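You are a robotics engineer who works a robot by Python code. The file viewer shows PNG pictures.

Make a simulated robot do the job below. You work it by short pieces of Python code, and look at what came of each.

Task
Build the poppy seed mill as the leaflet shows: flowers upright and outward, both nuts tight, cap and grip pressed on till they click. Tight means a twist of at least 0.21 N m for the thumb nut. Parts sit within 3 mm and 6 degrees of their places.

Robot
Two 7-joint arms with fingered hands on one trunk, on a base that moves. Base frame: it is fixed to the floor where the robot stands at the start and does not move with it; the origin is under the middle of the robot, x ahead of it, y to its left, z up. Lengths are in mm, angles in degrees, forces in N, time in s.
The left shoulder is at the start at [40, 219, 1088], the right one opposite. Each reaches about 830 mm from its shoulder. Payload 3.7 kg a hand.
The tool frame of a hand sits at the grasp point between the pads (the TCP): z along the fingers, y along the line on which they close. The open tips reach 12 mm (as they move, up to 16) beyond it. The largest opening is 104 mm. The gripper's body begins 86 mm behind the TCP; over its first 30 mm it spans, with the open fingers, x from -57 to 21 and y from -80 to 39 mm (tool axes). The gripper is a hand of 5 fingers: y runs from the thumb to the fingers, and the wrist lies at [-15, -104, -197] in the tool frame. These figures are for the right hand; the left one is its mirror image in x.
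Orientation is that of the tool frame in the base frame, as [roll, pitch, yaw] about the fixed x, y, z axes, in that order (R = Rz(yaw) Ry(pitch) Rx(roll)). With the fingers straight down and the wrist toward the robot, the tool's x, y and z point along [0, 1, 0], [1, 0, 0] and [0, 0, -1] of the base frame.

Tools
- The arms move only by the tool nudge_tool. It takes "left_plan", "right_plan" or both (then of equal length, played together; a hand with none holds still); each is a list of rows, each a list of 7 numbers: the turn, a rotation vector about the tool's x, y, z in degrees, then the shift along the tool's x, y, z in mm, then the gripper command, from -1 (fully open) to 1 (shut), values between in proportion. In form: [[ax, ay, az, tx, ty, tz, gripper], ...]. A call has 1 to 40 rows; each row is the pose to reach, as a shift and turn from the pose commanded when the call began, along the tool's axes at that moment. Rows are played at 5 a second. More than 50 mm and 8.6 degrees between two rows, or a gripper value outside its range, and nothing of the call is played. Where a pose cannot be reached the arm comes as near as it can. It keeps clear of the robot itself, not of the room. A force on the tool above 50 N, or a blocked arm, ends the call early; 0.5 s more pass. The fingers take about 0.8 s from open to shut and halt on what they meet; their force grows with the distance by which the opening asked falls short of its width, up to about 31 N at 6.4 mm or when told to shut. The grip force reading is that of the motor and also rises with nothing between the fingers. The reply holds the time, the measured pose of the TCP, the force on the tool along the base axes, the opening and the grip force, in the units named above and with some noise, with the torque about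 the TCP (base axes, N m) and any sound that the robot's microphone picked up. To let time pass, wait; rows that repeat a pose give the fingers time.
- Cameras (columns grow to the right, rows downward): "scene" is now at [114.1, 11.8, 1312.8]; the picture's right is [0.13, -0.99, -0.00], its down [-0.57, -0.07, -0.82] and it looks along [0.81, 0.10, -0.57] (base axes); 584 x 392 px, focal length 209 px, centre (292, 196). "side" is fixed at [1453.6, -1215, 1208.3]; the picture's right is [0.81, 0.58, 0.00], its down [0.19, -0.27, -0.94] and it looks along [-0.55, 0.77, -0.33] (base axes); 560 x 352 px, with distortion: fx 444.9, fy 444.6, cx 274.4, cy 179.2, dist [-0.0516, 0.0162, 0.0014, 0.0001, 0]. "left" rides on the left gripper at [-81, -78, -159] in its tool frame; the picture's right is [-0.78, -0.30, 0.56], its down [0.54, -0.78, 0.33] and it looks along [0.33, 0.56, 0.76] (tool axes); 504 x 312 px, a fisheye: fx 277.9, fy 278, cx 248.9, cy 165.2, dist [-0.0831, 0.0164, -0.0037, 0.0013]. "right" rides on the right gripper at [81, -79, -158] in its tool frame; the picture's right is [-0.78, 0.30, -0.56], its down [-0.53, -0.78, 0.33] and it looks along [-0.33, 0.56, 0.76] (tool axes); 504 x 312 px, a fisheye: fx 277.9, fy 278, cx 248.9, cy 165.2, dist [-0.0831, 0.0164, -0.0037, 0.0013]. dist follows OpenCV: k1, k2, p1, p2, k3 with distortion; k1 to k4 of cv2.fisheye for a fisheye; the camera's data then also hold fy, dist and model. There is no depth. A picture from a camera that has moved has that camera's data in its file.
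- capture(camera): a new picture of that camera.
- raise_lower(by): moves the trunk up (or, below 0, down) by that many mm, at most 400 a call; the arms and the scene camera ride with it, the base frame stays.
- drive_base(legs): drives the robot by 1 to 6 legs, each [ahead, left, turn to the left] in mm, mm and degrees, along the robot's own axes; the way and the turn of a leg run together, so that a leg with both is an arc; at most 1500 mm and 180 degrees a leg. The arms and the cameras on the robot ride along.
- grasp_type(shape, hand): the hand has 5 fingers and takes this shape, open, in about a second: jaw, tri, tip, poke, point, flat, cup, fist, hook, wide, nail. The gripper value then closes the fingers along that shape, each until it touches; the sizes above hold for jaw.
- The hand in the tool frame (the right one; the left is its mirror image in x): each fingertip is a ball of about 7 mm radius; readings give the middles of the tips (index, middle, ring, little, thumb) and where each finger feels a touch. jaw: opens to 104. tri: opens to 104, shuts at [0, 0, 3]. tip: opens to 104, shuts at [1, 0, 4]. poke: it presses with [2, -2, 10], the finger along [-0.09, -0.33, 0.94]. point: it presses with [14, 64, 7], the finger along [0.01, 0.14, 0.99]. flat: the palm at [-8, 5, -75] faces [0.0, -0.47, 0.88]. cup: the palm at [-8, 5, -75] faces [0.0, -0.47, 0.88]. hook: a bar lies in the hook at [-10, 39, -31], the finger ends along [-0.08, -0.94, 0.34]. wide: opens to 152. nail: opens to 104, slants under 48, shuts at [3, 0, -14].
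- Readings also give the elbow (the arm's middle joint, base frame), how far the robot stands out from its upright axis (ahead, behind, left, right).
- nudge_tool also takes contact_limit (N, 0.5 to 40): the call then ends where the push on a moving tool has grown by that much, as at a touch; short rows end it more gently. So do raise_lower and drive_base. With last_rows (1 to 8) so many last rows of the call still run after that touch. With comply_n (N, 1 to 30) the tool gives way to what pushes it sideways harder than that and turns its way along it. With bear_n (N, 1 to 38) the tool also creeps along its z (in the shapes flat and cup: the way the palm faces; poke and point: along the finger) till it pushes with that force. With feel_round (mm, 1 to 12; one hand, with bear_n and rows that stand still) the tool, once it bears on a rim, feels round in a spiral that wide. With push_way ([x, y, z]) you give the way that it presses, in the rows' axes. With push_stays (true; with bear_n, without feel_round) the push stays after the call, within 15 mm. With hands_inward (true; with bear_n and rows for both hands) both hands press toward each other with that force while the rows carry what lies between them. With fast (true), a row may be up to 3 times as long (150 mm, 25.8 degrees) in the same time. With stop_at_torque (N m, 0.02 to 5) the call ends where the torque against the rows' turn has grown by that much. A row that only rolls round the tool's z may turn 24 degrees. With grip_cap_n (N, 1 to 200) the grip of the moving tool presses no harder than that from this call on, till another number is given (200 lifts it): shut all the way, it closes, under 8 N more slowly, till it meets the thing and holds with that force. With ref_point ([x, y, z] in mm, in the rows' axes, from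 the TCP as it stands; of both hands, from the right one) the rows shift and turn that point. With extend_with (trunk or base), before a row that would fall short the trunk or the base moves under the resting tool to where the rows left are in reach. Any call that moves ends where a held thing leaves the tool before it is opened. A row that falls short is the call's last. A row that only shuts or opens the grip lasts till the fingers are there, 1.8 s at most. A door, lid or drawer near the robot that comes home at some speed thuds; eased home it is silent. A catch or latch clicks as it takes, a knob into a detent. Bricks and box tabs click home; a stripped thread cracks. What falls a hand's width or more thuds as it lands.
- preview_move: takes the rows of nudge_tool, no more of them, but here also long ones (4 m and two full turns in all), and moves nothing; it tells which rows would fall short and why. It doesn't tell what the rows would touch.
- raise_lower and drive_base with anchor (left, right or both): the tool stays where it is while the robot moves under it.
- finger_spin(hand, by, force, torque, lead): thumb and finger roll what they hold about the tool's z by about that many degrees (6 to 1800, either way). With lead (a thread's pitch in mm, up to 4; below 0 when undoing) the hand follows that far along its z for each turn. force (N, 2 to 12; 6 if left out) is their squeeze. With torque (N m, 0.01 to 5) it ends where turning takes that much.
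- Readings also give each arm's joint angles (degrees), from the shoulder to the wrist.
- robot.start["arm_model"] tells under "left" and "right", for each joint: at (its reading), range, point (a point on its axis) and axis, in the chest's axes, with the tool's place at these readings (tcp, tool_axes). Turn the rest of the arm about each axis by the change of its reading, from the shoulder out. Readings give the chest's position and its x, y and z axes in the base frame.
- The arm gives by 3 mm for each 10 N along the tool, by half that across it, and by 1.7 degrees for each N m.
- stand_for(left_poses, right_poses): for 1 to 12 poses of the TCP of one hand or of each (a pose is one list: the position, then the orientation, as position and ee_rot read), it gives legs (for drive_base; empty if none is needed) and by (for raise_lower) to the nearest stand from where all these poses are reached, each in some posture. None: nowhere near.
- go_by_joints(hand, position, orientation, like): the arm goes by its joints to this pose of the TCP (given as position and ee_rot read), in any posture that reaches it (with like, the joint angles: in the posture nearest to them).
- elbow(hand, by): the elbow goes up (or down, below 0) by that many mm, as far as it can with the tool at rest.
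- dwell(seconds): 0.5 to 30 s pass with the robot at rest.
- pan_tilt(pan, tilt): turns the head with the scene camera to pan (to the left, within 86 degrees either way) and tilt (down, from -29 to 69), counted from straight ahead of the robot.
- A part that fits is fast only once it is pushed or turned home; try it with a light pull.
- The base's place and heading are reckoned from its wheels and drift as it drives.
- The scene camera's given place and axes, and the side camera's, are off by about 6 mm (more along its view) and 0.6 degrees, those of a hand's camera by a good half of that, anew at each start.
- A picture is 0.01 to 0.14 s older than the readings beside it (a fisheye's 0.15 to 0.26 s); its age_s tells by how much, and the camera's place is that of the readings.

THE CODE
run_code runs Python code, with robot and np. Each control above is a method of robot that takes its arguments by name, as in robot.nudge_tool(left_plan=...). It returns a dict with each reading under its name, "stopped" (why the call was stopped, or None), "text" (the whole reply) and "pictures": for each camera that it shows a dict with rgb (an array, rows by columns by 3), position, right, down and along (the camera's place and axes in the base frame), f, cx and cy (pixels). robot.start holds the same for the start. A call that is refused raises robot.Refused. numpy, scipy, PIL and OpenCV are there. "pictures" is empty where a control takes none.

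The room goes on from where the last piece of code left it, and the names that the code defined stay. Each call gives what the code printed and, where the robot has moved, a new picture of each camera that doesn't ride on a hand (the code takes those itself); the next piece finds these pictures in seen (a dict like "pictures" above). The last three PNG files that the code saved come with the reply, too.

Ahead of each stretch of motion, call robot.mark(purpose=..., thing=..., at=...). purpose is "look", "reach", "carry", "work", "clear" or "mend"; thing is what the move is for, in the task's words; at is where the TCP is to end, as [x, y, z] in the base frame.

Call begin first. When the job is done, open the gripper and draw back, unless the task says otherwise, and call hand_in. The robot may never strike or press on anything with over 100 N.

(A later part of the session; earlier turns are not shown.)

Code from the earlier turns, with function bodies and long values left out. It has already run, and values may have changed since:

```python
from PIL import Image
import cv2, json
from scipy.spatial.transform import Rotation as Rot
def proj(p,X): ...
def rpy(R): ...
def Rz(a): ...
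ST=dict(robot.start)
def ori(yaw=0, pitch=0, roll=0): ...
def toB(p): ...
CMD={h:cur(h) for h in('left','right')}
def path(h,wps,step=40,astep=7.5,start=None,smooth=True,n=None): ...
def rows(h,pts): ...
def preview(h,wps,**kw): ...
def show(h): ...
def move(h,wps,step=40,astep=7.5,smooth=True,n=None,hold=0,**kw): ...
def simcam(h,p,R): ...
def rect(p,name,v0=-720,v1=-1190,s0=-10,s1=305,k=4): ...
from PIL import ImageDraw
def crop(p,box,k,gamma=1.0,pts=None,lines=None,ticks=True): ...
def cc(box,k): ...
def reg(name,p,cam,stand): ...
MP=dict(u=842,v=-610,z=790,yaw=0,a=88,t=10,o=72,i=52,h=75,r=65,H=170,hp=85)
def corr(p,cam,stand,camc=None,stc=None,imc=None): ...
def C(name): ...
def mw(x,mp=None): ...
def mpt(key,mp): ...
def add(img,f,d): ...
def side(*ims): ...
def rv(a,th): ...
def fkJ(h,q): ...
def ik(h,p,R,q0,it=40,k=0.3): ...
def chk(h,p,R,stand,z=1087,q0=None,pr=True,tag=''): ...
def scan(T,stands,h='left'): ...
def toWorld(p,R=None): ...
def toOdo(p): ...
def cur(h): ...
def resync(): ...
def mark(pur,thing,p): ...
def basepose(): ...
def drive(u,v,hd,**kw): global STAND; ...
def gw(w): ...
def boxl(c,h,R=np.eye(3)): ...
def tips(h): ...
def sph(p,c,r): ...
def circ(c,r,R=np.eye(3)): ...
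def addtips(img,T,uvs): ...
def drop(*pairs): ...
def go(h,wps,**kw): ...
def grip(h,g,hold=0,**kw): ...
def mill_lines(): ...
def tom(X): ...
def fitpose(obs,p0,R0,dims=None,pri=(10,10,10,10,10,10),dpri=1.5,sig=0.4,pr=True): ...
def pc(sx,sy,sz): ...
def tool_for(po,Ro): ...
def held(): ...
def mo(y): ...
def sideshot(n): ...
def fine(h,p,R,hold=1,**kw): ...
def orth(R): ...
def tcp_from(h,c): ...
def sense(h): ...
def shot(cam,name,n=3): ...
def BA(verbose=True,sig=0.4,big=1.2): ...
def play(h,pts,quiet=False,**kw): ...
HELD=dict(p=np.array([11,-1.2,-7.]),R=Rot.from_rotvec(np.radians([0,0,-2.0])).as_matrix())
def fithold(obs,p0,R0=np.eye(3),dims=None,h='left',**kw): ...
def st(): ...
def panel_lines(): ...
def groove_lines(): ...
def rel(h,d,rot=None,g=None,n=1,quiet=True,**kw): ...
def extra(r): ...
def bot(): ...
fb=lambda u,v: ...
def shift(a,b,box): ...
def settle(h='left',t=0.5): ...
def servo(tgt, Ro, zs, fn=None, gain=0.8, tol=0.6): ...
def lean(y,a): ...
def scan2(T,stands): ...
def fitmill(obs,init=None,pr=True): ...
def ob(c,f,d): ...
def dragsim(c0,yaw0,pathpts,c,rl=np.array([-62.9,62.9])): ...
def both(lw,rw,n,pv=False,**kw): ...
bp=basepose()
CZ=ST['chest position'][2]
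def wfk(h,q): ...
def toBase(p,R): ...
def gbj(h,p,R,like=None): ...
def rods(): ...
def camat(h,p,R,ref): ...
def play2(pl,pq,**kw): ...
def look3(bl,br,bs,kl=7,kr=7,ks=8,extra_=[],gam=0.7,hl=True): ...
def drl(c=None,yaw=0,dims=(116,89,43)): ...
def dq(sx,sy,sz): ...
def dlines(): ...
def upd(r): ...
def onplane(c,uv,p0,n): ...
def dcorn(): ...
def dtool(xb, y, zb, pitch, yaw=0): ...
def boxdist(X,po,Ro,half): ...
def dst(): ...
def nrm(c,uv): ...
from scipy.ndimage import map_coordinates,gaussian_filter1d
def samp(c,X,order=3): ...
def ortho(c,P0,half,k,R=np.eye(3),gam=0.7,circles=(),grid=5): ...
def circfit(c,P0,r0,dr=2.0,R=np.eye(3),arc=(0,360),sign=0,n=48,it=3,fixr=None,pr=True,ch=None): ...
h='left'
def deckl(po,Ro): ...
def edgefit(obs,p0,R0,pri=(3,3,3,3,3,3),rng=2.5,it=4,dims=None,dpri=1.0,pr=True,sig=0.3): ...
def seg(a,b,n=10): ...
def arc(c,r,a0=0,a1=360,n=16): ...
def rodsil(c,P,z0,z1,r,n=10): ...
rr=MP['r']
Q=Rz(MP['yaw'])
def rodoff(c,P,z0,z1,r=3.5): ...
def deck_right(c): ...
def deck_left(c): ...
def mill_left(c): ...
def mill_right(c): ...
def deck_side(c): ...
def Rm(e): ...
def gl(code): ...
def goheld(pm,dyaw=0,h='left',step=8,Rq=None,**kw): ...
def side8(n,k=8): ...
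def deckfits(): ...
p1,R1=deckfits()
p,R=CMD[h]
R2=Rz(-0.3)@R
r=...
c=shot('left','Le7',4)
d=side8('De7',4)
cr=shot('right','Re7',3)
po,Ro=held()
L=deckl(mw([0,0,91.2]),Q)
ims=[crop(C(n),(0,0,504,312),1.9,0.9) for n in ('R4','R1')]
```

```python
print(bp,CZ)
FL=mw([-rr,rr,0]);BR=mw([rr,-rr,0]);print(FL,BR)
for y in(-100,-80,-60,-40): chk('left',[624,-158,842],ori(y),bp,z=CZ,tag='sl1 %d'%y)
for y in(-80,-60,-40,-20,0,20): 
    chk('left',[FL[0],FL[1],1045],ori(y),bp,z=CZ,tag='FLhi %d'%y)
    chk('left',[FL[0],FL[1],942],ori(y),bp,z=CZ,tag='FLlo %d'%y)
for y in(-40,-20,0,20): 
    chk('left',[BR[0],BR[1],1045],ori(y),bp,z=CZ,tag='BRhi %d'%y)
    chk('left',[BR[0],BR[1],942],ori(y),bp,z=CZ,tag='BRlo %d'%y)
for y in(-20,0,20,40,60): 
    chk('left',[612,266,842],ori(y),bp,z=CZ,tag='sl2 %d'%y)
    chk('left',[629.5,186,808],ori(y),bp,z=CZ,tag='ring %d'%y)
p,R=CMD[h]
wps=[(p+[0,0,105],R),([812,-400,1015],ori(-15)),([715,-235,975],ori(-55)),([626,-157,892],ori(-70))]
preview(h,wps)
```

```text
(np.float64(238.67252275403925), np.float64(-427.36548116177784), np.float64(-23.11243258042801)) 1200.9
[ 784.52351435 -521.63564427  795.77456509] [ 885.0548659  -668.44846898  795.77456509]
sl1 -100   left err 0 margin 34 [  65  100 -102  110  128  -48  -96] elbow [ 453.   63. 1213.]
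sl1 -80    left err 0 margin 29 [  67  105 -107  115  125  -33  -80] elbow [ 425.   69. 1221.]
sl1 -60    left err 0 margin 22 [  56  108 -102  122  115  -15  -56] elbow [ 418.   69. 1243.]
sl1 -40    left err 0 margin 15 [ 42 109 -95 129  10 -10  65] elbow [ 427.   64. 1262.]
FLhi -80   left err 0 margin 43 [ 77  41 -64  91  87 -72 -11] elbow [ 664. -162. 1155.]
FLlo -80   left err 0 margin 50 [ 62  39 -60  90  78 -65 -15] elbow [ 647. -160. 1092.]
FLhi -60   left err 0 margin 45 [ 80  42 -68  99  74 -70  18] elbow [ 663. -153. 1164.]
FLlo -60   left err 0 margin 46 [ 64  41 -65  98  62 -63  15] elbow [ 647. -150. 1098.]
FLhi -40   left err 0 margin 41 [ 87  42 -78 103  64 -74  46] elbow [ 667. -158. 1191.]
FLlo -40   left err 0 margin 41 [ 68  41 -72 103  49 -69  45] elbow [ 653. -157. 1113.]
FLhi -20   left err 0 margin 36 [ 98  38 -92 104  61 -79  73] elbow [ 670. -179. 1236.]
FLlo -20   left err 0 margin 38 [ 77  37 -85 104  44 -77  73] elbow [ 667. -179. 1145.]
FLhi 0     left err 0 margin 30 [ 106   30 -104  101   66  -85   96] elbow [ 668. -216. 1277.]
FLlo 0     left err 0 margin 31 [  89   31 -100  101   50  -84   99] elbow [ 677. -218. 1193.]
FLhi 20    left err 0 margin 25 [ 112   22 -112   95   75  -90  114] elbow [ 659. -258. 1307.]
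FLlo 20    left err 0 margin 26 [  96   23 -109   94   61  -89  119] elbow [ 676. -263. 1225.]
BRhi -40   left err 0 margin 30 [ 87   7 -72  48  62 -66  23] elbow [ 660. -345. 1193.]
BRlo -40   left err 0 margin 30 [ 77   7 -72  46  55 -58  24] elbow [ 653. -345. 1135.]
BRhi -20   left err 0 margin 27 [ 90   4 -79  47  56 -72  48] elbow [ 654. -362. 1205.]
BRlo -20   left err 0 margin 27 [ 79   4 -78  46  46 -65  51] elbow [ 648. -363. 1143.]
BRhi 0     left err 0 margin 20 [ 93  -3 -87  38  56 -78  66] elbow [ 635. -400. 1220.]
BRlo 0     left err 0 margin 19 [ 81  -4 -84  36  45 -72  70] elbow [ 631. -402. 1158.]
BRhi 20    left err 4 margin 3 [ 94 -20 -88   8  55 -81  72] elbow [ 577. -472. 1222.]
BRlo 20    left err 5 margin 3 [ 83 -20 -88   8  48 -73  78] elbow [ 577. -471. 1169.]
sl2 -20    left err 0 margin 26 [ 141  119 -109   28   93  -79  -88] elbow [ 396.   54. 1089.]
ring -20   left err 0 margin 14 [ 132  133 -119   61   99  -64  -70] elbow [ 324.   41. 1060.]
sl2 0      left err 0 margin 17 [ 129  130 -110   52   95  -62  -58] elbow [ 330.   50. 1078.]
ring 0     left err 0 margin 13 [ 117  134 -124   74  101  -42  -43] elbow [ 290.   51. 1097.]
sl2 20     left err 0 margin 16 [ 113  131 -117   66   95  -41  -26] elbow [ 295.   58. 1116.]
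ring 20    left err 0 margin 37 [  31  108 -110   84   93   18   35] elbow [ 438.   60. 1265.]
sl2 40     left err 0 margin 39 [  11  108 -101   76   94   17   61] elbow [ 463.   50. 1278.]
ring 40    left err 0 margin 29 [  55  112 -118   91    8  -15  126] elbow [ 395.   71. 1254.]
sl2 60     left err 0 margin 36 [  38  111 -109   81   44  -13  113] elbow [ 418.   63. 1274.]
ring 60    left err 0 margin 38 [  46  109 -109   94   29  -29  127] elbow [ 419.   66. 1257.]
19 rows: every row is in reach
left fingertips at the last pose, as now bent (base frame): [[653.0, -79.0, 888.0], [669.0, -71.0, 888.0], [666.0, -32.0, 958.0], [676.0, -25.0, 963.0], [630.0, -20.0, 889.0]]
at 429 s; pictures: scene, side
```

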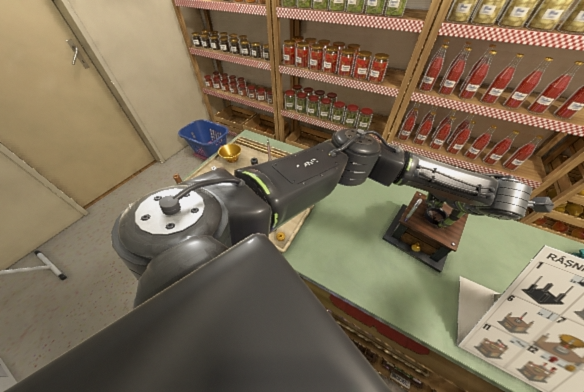

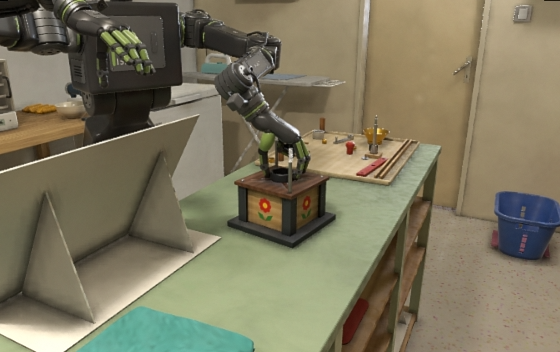

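```python
p,R=CMD[h]
mark('clear','deck',p+[0,0,110])
r=grip(h,gw(68),quiet=True)
r=move(h,[(p+[0,0,112],R)],step=30,quiet=True)
mark('reach','sleeve',[625,-157,840])
r=move(h,[([812,-400,1020],ori(-15),gw(55)),([715,-235,975],ori(-55),gw(45)),([626,-157,890],ori(-70),gw(42))],step=38)
settle(h,0.6);show(h)
c=shot('left','Ls0',5);d=side8('Ds0',4);cr=shot('right','Rs0',4)
crop(c,(120,60,504,312),4,0.8,lines=[circ([624,-158,852],9),circ([624,-158,787.5],9)]).save('a.png')
L=deckl(mw([0,0,92.5]),Q)+mill_lines()
side(crop(cr,(20,70,180,200),6,0.7,lines=L),crop(d,(220,120,340,250),7,0.7,lines=L)).save('b.png')
```

```text
left t 435.6 pos [ 629.6 -154.7  891.9] err [3.6 2.3 1.9] rot err [-0.4 -0.1 -0.2] F [ 0.9 -0.8  0.2] T [-0.   -0.01 -0.01] w 42.5 gf 0.0 q [78.6, 113.5, -106.6, 121.8, 114.5, -39.1, -59.9]
left t 436.3 pos [ 629.5 -154.8  891.9] err [3.5 2.2 1.9] rot err [-0.4 -0.  -0.2] F [ 0.3 -0.1 -0.5] T [0. 0. 0.] w 42.5 gf 0.0 q [78.6, 113.5, -106.6, 121.8, 114.5, -39.1, -59.9]
at 437 s; pictures: scene, side, a.png, b.png
```

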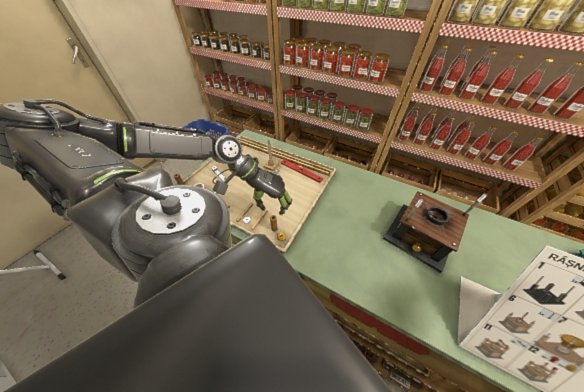

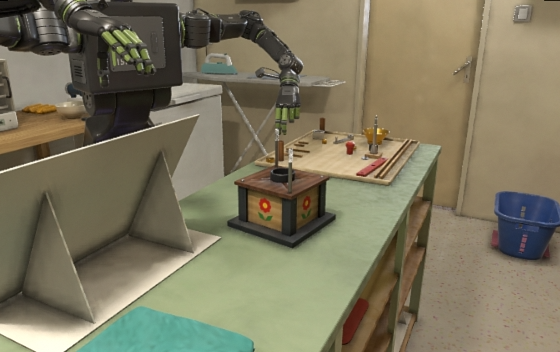

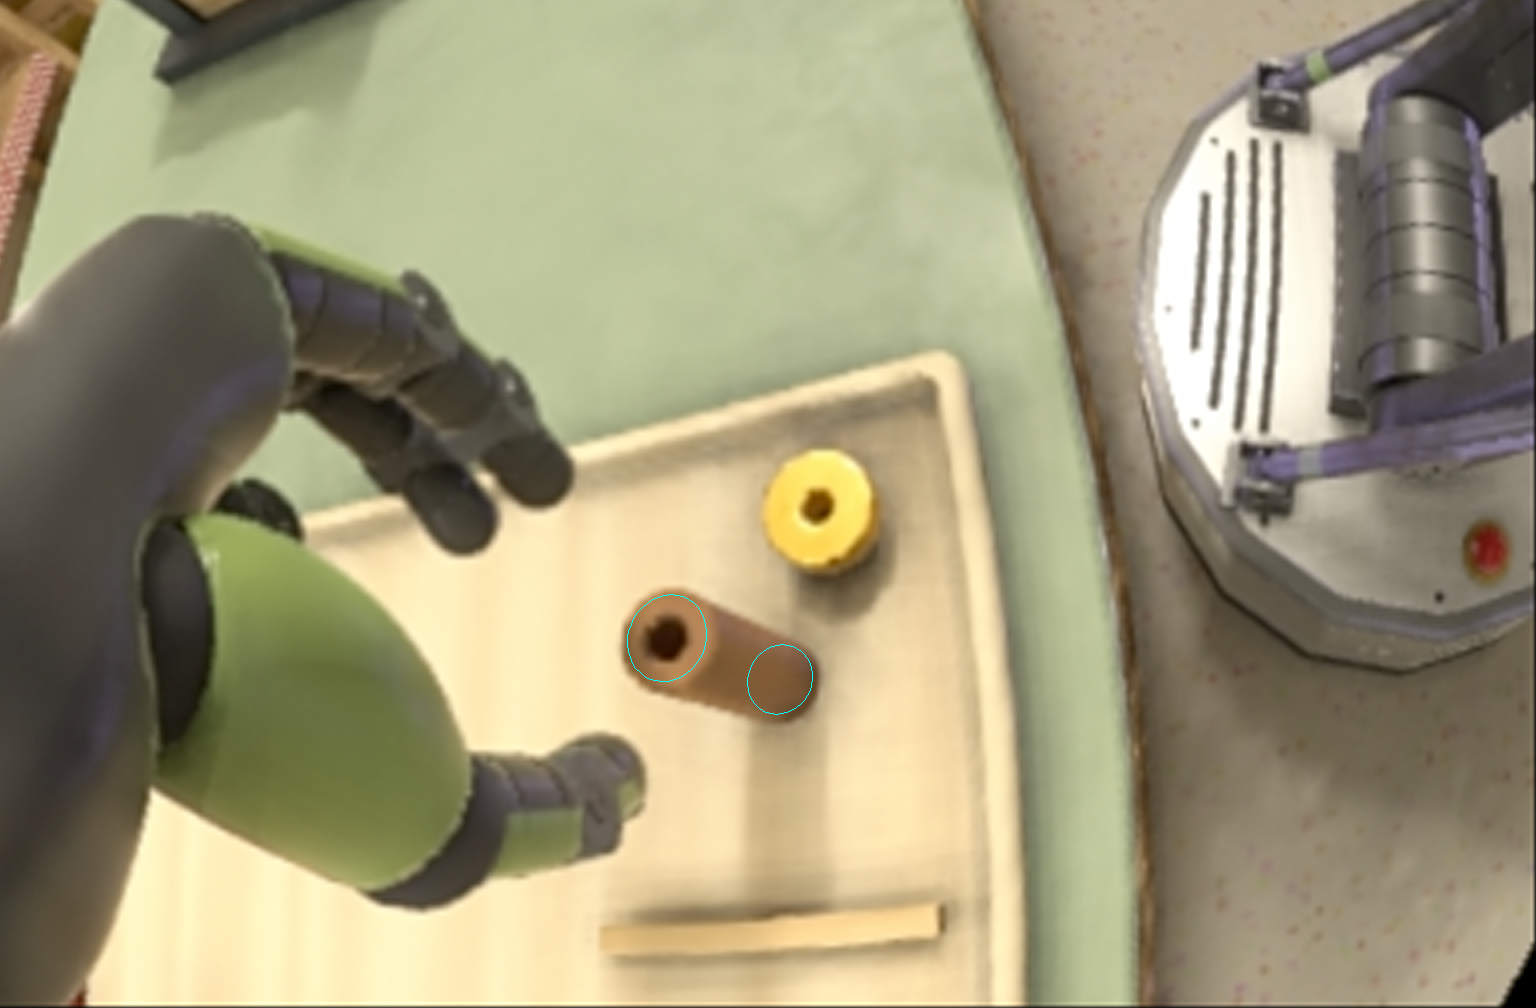

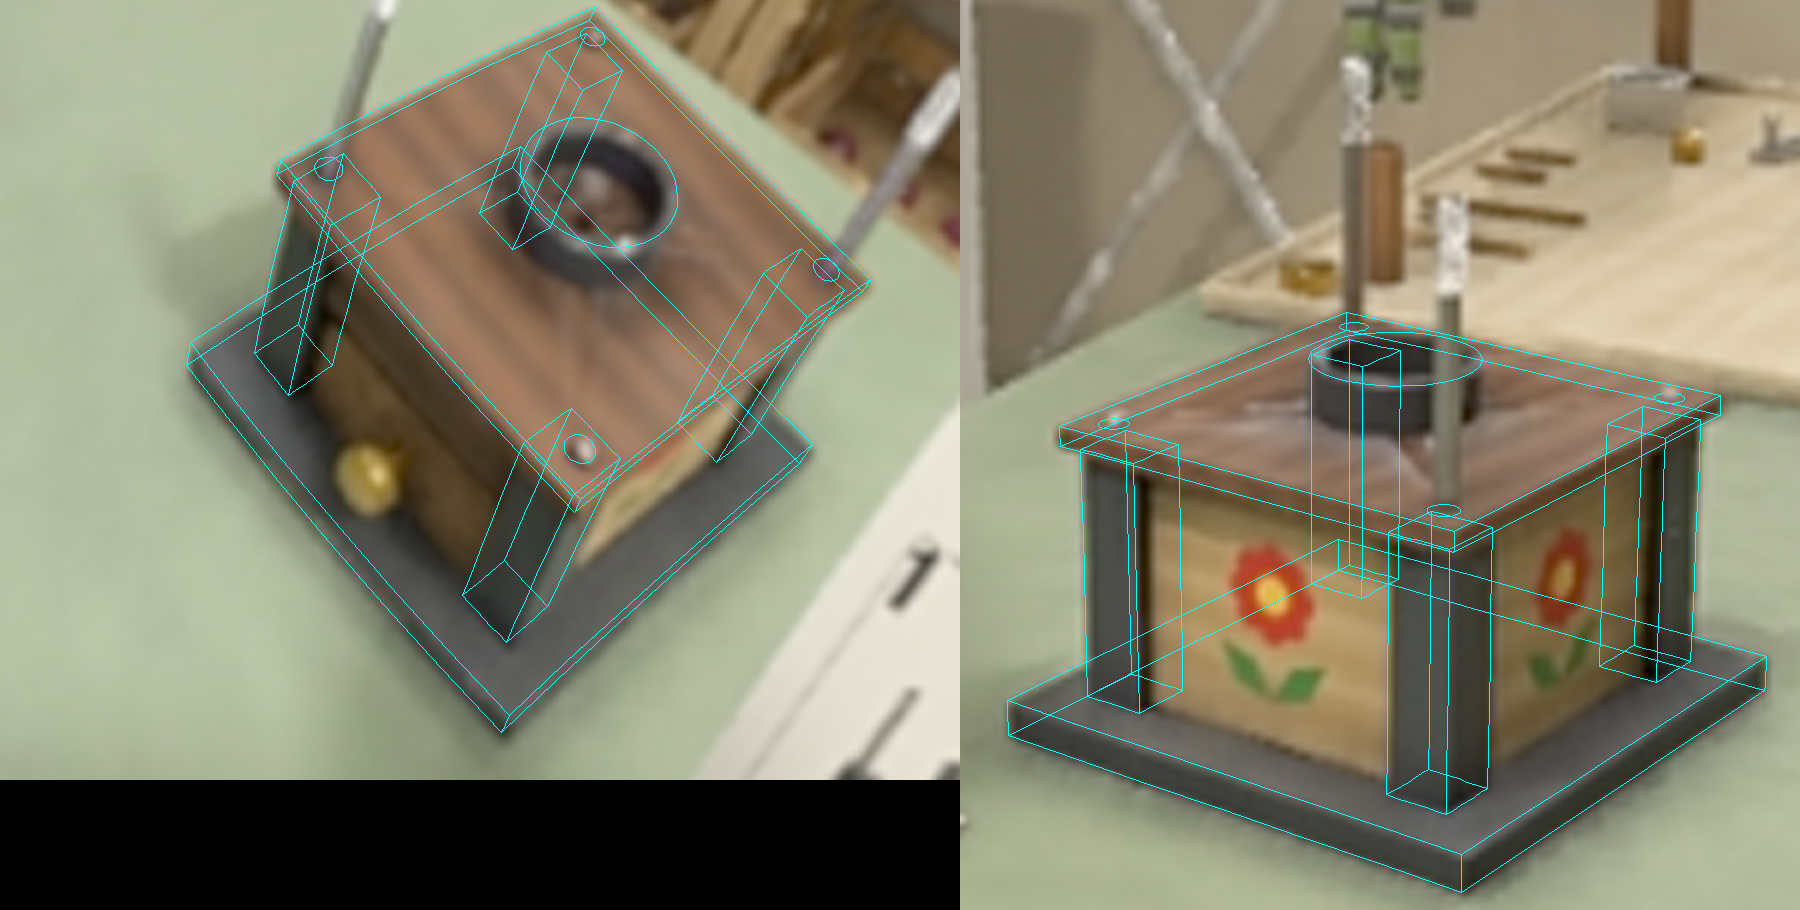

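```python
def cylobs(c,p0,R0,z0,z1,rk,n=8):
    """silhouette of a cylinder along the object's z, radius = dims[rk]"""
    v=(R0.T@(c['position']-p0))[:2];v/=np.linalg.norm(v);t=np.array([-v[1],v[0],0])
    return [(c,(lambda d,s=s:seg(np.array([0,0,z0])+s*t*d[rk],np.array([0,0,z1])+s*t*d[rk],n))) for s in(1,-1)],np.degrees(np.arctan2(v[1],v[0]))
p0=np.array([624,-158,787.5]);obs,az=cylobs(c,p0,np.eye(3),5,58,0)
obs+=[(c,lambda d:arc([0,0,0],d[0],az-80,az+80,10)),(c,lambda d:arc([0,0,d[2]],d[0],az+100,az+260,10)),(c,lambda d:arc([0,0,d[2]],d[1],0,360,14))]
pS,RS,dS=edgefit(obs,p0,np.eye(3),pri=(.01,.01,.01,3,3,.01),dims=[10.3,4.8,64.5],dpri=3);print(pS)
crop(c,(265,160,355,250),12,0.8,lines=[circ(pS,dS[0]),circ(pS+[0,0,dS[2]],dS[0]),circ(pS+[0,0,dS[2]],dS[1])]).save('a.png')
circfit(c,[605,-197,802],14,3);circfit(c,[605,-197,802],4,2)
ortho(c,[605,-197,802],22,20,gam=1.3).save('b.png')
```

```text
edgefit [ 0.   -0.    0.   -0.08  0.45 -0.  ] dims [10.87  4.53 64.38] sd [0.01 0.01 0.01 0.2  0.11 0.01 0.08 0.1  0.48] mean res [-0.08, -0.09, 0.0, -0.02, 0.13]
[ 623.9179227  -157.5483453   787.49999861]
circle [ 605.1  -196.69  802.  ] r 14.32 rms 0.20
circle [ 605.   -196.47  802.  ] r 4.41 rms 0.21
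at 437 s; pictures: a.png, b.png
```

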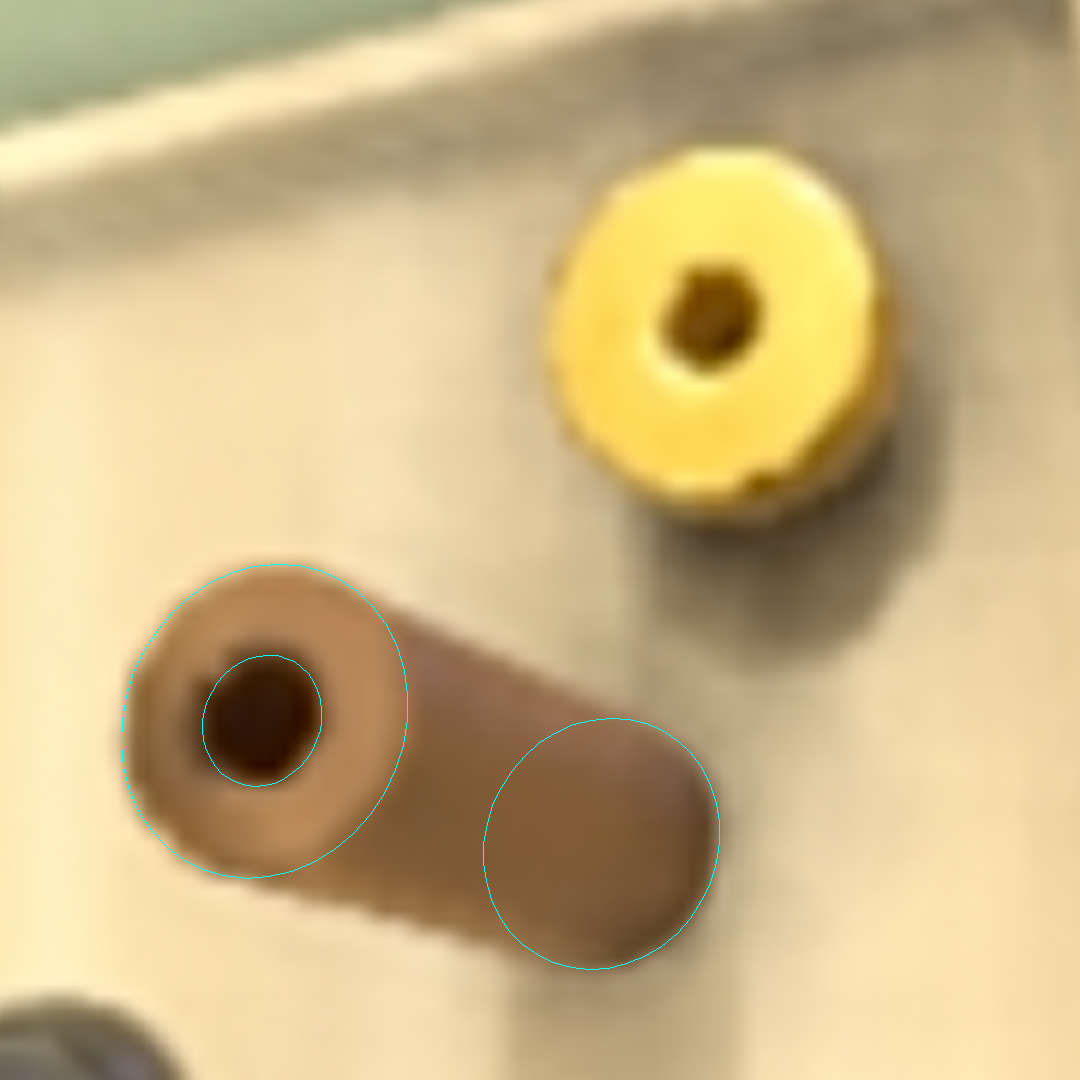

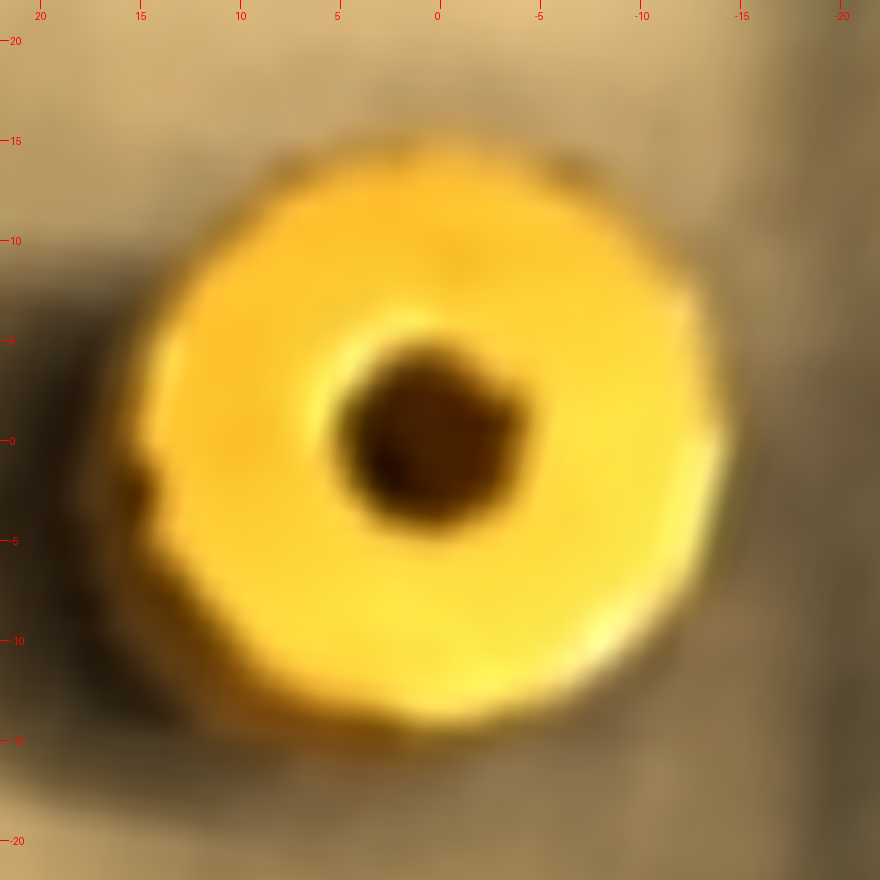

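```python
def goto(p,R=None,g=None,h='left',via=(),**kw):
    """bring the measured TCP to p,R (keeps the arm's standing error out)"""
    p0,R0=cur(h);pc_,Rc_=CMD[h]
    f=lambda p,R,g:(pc_+(np.array(p,float)-p0),None if R is None else R@R0.T@Rc_,g)
    return move(h,[f(*(list(w)+[None]*(3-len(w)))) for w in via]+[f(p,R,g)],**kw)
def touch(r): print([l for l in r['text'].split('\n') if '_touch' in l],np.array(ST['left_fingertips'])[[0,1,4]].tolist())
Rg=ori(-70);tg=np.array([pS[0],pS[1],841])-1.4*Rg[:,1]
r=goto(tg,Rg,gw(40),via=[(tg+[0,0,25],Rg)],step=12,contact_limit=3)
if not r['stopped']:
    r=grip(h,1,hold=1,grip_cap_n=9);touch(r)
    p2,R2=cur(h);HELD.update(p=R2.T@(pS-p2),R=R2.T);print(HELD['p'])
    mark('carry','sleeve',mw([rr,-rr,92.5+53]))
    p,R=CMD[h]
    r=move(h,[(p+[0,0,10],R),(p+[0,0,60],R)],step=15)
    r=settle(h,0.5);touch(r)
    c=shot('left','Ls1',4)
    def sll(po,Ro): return [circ(po,10.9,Ro),circ(po+Ro@[0,0,64.4],10.9,Ro),circ(po+Ro@[0,0,64.4],4.6,Ro)]
    crop(c,(200,140,360,290),7,0.8,lines=sll(*held())).save('a.png')
```

```text
left t 441.9 pos [ 622.8 -156.   838.8] err [ 2.8  2.4 -0.4] rot err [-0.1 -0.  -0.4] F [ 0.1  0.3 -0.4] T [-0.01 -0.01  0.01] w 40.5 gf 0.1 q [77.2, 108.6, -116.2, 118.7, 114.8, -29.0, -65.0]
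left t 443.9 pos [ 623.  -155.9  838.9] err [ 3.   2.5 -0.2] rot err [-0.1 -0.1 -0.3] F [-0.   0.4  0.5] T [-0.01  0.02  0.  ] w 11.1 gf 9.4 q [77.2, 108.6, -116.2, 118.7, 114.7, -29.0, -64.9]
['left_touch: [[-5.6, 7.6, 4.4], [7.9, 9.1, 3.8], -, -, [0.8, -10.4, 3.0]]'] [[-8.0, 11.0, 3.8], [9.1, 14.0, 3.9], [0.3, -16.2, 2.6]]
[ 0.27597607  2.07157174 51.37806161]
left t 445.2 pos [ 622.1 -156.7  898.1] err [ 2.2  1.7 -1. ] rot err [-0.  -0.  -0.4] F [-0.1  0.3 -0.5] T [-0.04 -0.    0.01] w 10.4 gf 8.9 q [79.9, 114.9, -106.9, 123.8, 111.6, -39.9, -57.2]
['left_touch: [[-5.4, 6.1, 4.6], [8.3, 9.5, 4.7], -, -, [0.7, -9.4, 3.6]]'] [[-8.0, 11.0, 3.8], [9.1, 14.0, 3.9], [0.3, -16.2, 2.6]]
at 446 s; pictures: scene, side, a.png
```

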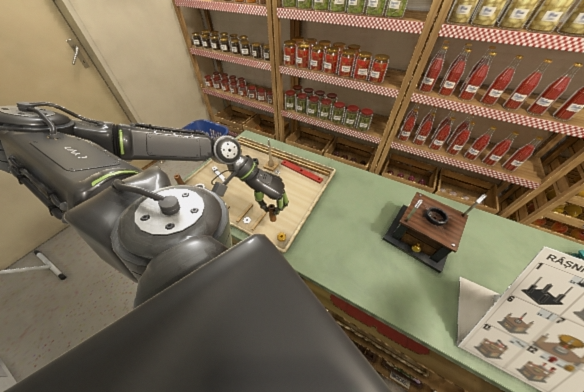

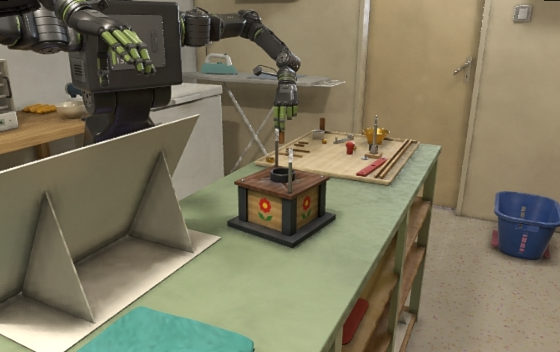

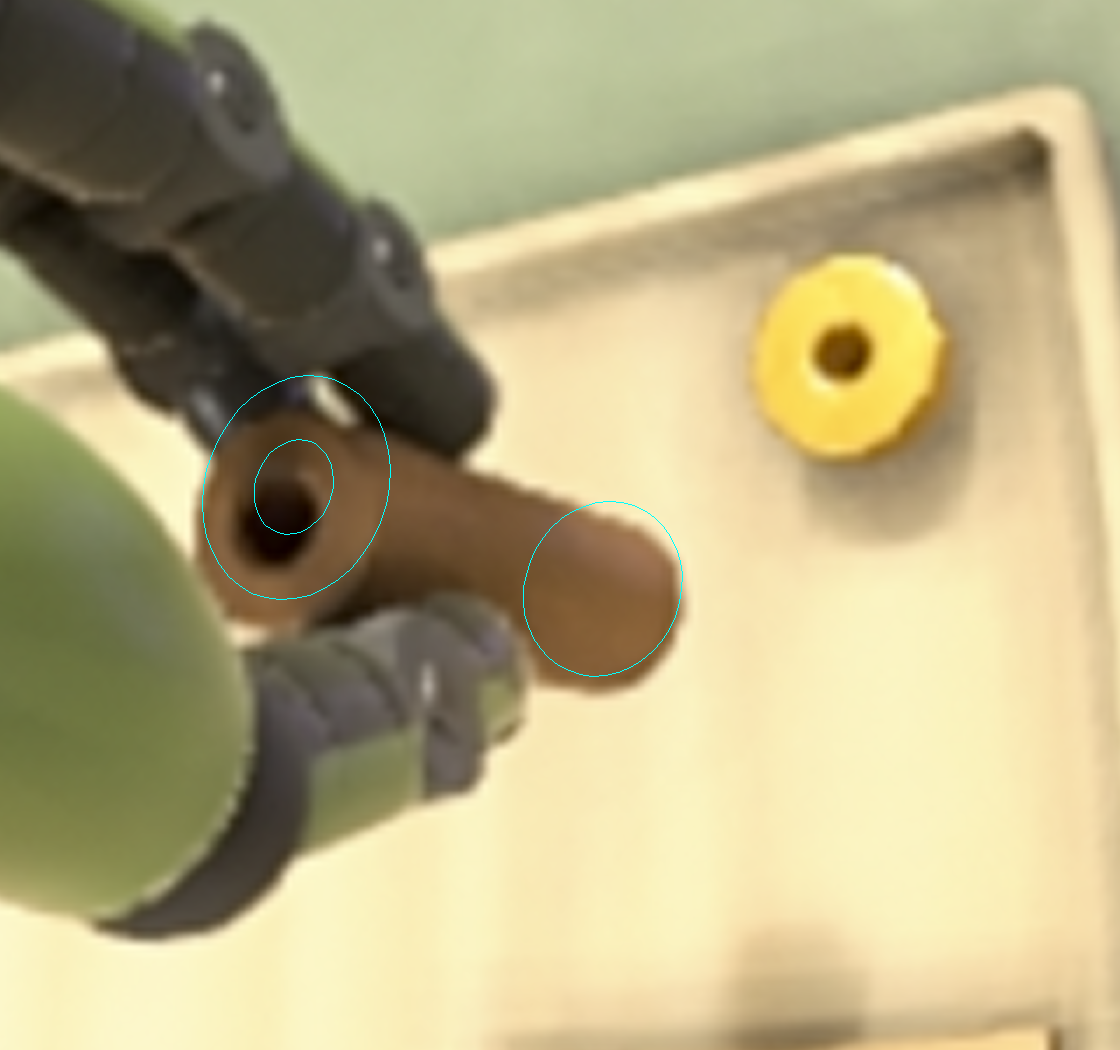

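```python
def setheld(po,Ro,h='left'):
    p,R=cur(h);HELD.update(p=R.T@(po-p),R=R.T@Ro);print('held',HELD['p'].round(2),'axis in tool',HELD['R'][:,2].round(3))
def sleeve_obs(c,po,Ro):
    obs,az=cylobs(c,po,Ro,3,30,0)
    return [obs[0],obs[1],(c,lambda d:arc([0,0,0],d[0],az-70,az+80,10)),(c,lambda d:arc([0,0,64.4],d[0],az+100,az+190,8)),(c,lambda d:arc([0,0,64.4],4.6,0,360,14))],az
po,Ro=held();po=po-2.3*cur(h)[1][:,1]
obs,az=sleeve_obs(c,po,Ro)
for ob_ in obs[:2]: print(proj(c,po+ob_[1]([10.9])@Ro.T)[[0,-1]].round())
print(az)
```

```text
[[289. 214.]
 [274. 207.]]
[[281. 238.]
 [265. 234.]]
156.57930005119053
at 446 s; pictures: none, as the robot has not moved
```

```python
def sleeve_obs(c,po,Ro):
    obs,az=cylobs(c,po,Ro,3,32,0)
    return [obs[0],(c,lambda d:arc([0,0,0],d[0],az-85,az+85,12)),(c,lambda d:arc([0,0,64.4],d[0],az+180,az+215,5)),(c,lambda d:arc([0,0,64.4],4.6,0,360,14))]
po,Ro,_=edgefit(sleeve_obs(c,po,Ro),po,Ro,pri=(3,3,.01,3,3,.7),dims=[10.9],dpri=0.1);setheld(po,Ro)
def upright(pb,yaw,h='left'):
    """tool pose that sets the held round part upright with its origin at pb, hand yaw about yaw"""
    R=ori(yaw);ax=R@HELD['R'][:,2];v=np.cross(ax,[0,0,1]);R=Rot.from_rotvec(v/max(np.linalg.norm(v),1e-9)*np.arcsin(np.linalg.norm(v))).as_matrix()@R
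    return np.array(pb,float)-R@HELD['p'],R
pt,Rt=upright(mw([rr,-rr,194]),-45);print(pt,rpy(Rt))
resync()
r=move(h,[([715,-245,1010],ori(-62)),([805,-450,1062],ori(-52)),(pt+[-8,14,12],Rt),(pt,Rt)],step=34)
settle(h,0.7);show(h)
def look(n,k=4):
    global c,d,cr
    c=shot('left','L'+n,k);d=side8('D'+n,k+2);cr=shot('right','R'+n,k)
look('s2')
def view(P,L=None,hw=(45,45,30),gam=0.7,name='a.png',cams=None):
    ims=[]
    for cam,w in zip(cams or (c,cr,d),hw):
        u,v=proj(cam,np.array(P,float));k=640/(2*w)
        ims.append(crop(cam,(u-w,v-w*1.3,u+w,v+w*1.3),k,gam,lines=L))
    im=side(*ims)
    if name: im.save(name)
    return im
po,Ro=held();print(tom(po))
RL=[(l,(255,0,255)) for l in rods()]+[(circ(mw([s*rr,-s*rr,MP['H']]),3.7),(255,255,0)) for s in(1,-1)]
view(mw([rr,-rr,200]),sll(po,Ro)+RL,(50,35,25))
```

```text
edgefit [-0.73  1.75 -0.    0.92  0.07 -0.35] dims [10.83] sd [0.17 0.27 0.01 0.39 0.18 0.72 0.09] mean res [0.09, -0.03, -0.28, 0.08]
held [1.160e+00 2.000e-02 5.172e+01] axis in tool [ 0.035 -0.006 -0.999]
[ 883.17105947 -670.74224803 1041.42585413] [-179.65662906   -1.98882126   44.99403993]
left t 453.3 pos [ 884.3 -672.8 1041.2] err [ 1.2 -2.1 -0.2] rot err [-0.1 -0.3 -0.1] F [ 0.4  0.  -0.4] T [ 0.01 -0.01  0.  ] w 11.0 gf 8.8 q [91.7, 8.1, -83.2, 47.4, 72.9, -61.6, 19.3]
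left t 454.1 pos [ 884.4 -673.  1041.3] err [ 1.2 -2.3 -0.2] rot err [-0.2 -0.3 -0.1] F [-0.4  0.4 -0.1] T [-0.02  0.    0.01] w 11.0 gf 9.2 q [91.7, 8.1, -83.2, 47.3, 72.9, -61.6, 19.3]
[ 64.78654221 -65.00806104 193.95528181]
at 455 s; pictures: scene, side, a.png
```

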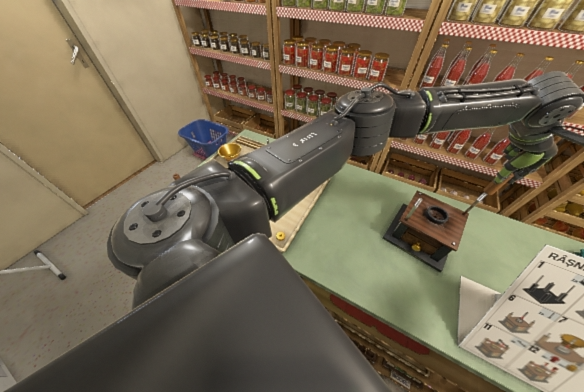

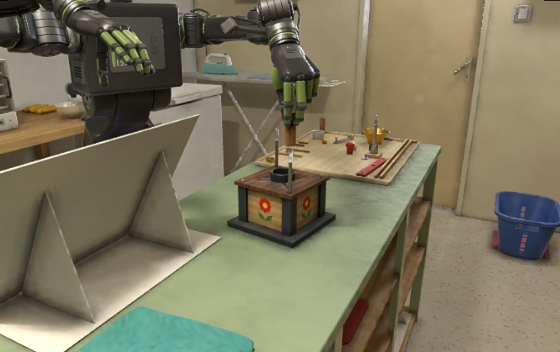

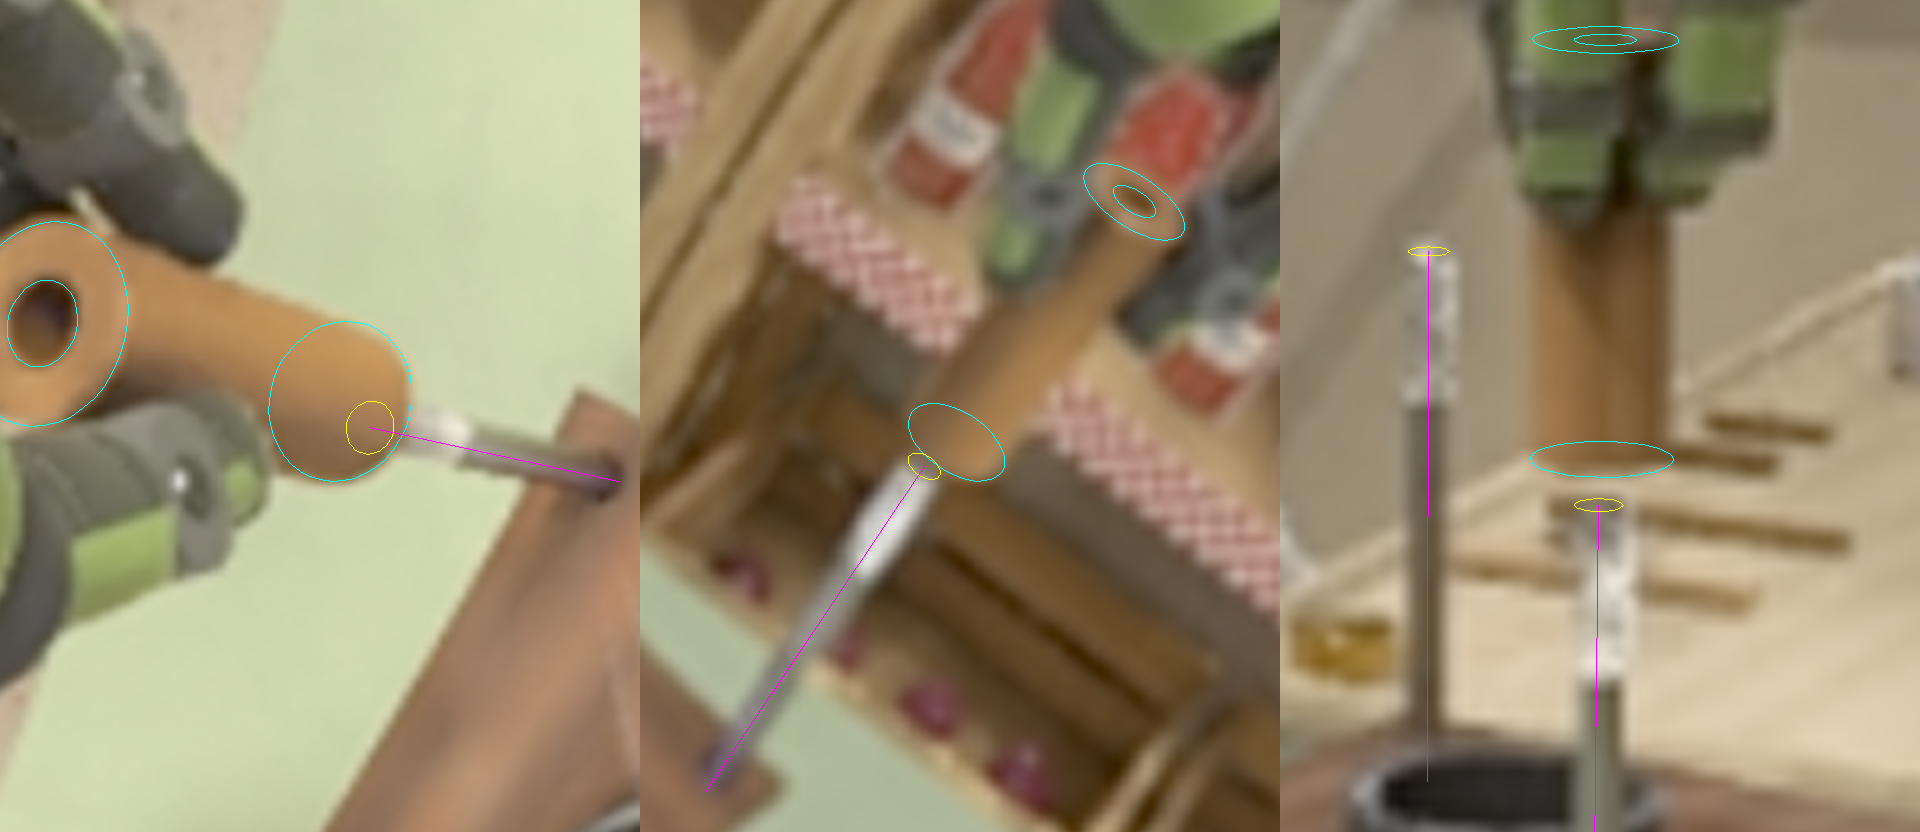

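```python
def elev_axes(cam,P):
    v=(tom(cam['position'])-[P[0],P[1],0])[:2];v/=np.linalg.norm(v);return np.array([-v[1],v[0]])
def elev(cam,P,z0,z1,hw=20,k=12,gam=0.7):
    t=elev_axes(cam,P);ss=np.arange(-hw,hw,1/k);zs=np.arange(z1,z0,-1/k);Z,S=np.meshgrid(zs,ss,indexing='ij')
    X=mw(np.stack([P[0]+S*t[0],P[1]+S*t[1],Z],-1).reshape(-1,3));uv=proj(cam,X).reshape(*Z.shape,2).astype(np.float32)
    a_=cv2.remap(np.asarray(cam['rgb']).astype(np.float32),uv[...,0],uv[...,1],cv2.INTER_CUBIC)
    im=Image.fromarray((np.clip(a_/255,0,1)**gam*255).astype(np.uint8));dr=ImageDraw.Draw(im)
    for s in range(-int(hw//5)*5,int(hw)+1,5): dr.line([((s+hw)*k,0),((s+hw)*k,10)],fill='red');dr.text(((s+hw)*k-4,12),str(s),fill='red')
    for z in range(int(np.ceil(z0/10))*10,int(z1),10): dr.line([(0,(z1-z)*k),(10,(z1-z)*k)],fill='red');dr.text((12,(z1-z)*k-5),str(z),fill='red')
    for y in range(0,im.height,12): dr.line([(hw*k,y),(hw*k,y+3)],fill=(0,255,255))
    dr.text((hw*k-40,im.height-14),'t=%s'%t.round(2),fill='red')
    return im
def edges(cam,P,z0,z1,r,rng=3.5,c0=0):
    t=elev_axes(cam,P);ss=np.arange(-r-rng-2,r+rng+2,0.1)+c0;zs=np.linspace(z0,z1,14);Z,S=np.meshgrid(zs,ss,indexing='ij')
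    a_=samp(cam,mw(np.stack([P[0]+S*t[0],P[1]+S*t[1],Z],-1).reshape(-1,3))).reshape(*Z.shape,3)
    g=np.linalg.norm(gaussian_filter1d(a_.mean(0),3,axis=0,order=1),axis=-1);out=[]
    for s in(-1,1):
        m=np.abs(ss-c0-s*r)<=rng;out.append(ss[m][g[m].argmax()])
    return np.mean(out),(out[1]-out[0])/2
def align(P,part,base,cams=None,wts=(1,0.7,0.5),pr=True):
    """part/base: per camera (z0,z1,r) or None. returns part minus base in mill x,y"""
    A=[];b=[]
    for cam,pp,bb,w in zip(cams or (c,cr,d),part,base,wts):
        if pp is None: continue
        e1=edges(cam,P,*pp);e0=edges(cam,P,*bb) if not np.isscalar(bb) else (bb,0);t=elev_axes(cam,P)
        if pr: print(' t',t.round(2),'part %.2f r %.2f'%e1,'| base %.2f r %.2f'%e0,'| diff %.2f'%(e1[0]-e0[0]))
        A.append(w*t);b.append(w*(e1[0]-e0[0]))
    x=np.linalg.lstsq(np.array(A),np.array(b),rcond=None)[0];print('offset',x.round(2),'res',(np.array(A)@x-b).round(2));return x
def elevs(P,z0,z1,hw=20,k=12,name='a.png',cams=None): side(*[elev(x,P,z0,z1,hw,k) for x in (cams or (c,cr,d))]).save(name)
PB=(rr,-rr);PF=(-rr,rr)
elevs(PB,130,240,hw=24,k=11)
off=align(PB,[(196,204,10.9),(198,210,10.9),(203,225,10.9)],[(130,148,3.6,2.5),(140,150,3.6,2.5),(140,152,3.6,2.5)])
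```

```text
t [ 0.27 -0.96] part 2.10 r 10.80 | base 0.75 r 3.65 | diff 1.35
 t [ 0.28 -0.96] part 2.60 r 10.50 | base 1.05 r 3.85 | diff 1.55
 t [0.82 0.57] part 0.15 r 10.65 | base 1.55 r 2.65 | diff -1.40
offset [-0.57 -1.63] res [ 0.07 -0.1   0.  ]
at 455 s; pictures: a.png
```

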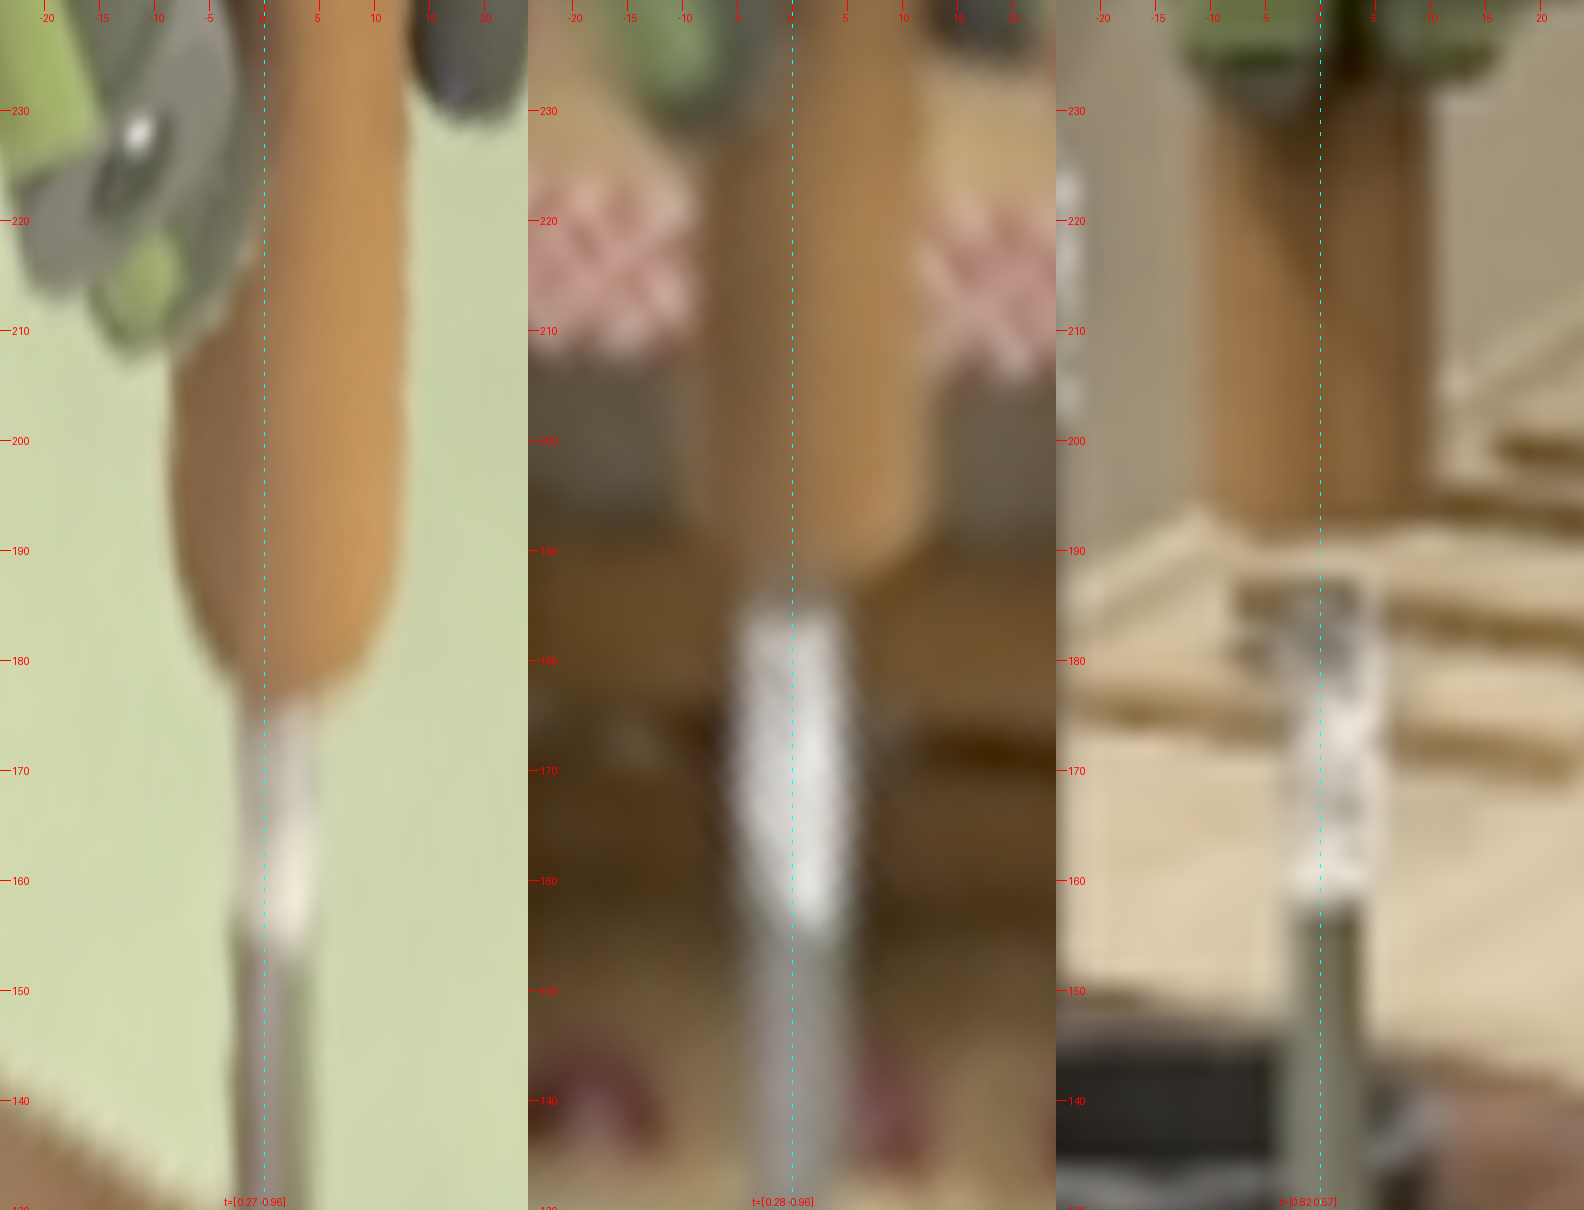

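```python
def nudge(dm,h='left',step=4,drot=None,**kw):
    p,R=CMD[h];return move(h,[(p+Rz(MP['yaw'])@np.array(dm,float),R if drot is None else drot@R)],step=step,**kw)
p_before=held()[0]
r=nudge([0.1,1.6,-5],step=3,contact_limit=2,quiet=True)
print('moved',(Q.T@(held()[0]-p_before)).round(2))
look('s3',3)
off=align(PB,[(192,199,10.9),(195,208,10.9),(203,222,10.9)],[(130,148,3.6,2.5),(140,150,3.6,2.5),(148,155,3.6,2.5)])
elevs(PB,140,225,hw=24,k=11)
```

```text
moved [-0.72  3.47 -4.57]
 t [ 0.24 -0.97] part -1.55 r 10.75 | base -0.05 r 3.75 | diff -1.50
 t [ 0.28 -0.96] part -1.95 r 11.55 | base 1.05 r 3.75 | diff -3.00
 t [0.82 0.57] part 0.70 r 10.60 | base 0.85 r 3.25 | diff -0.15
offset [-1.44  1.69] res [-0.49  0.69 -0.04]
at 460 s; pictures: scene, side, a.png
```

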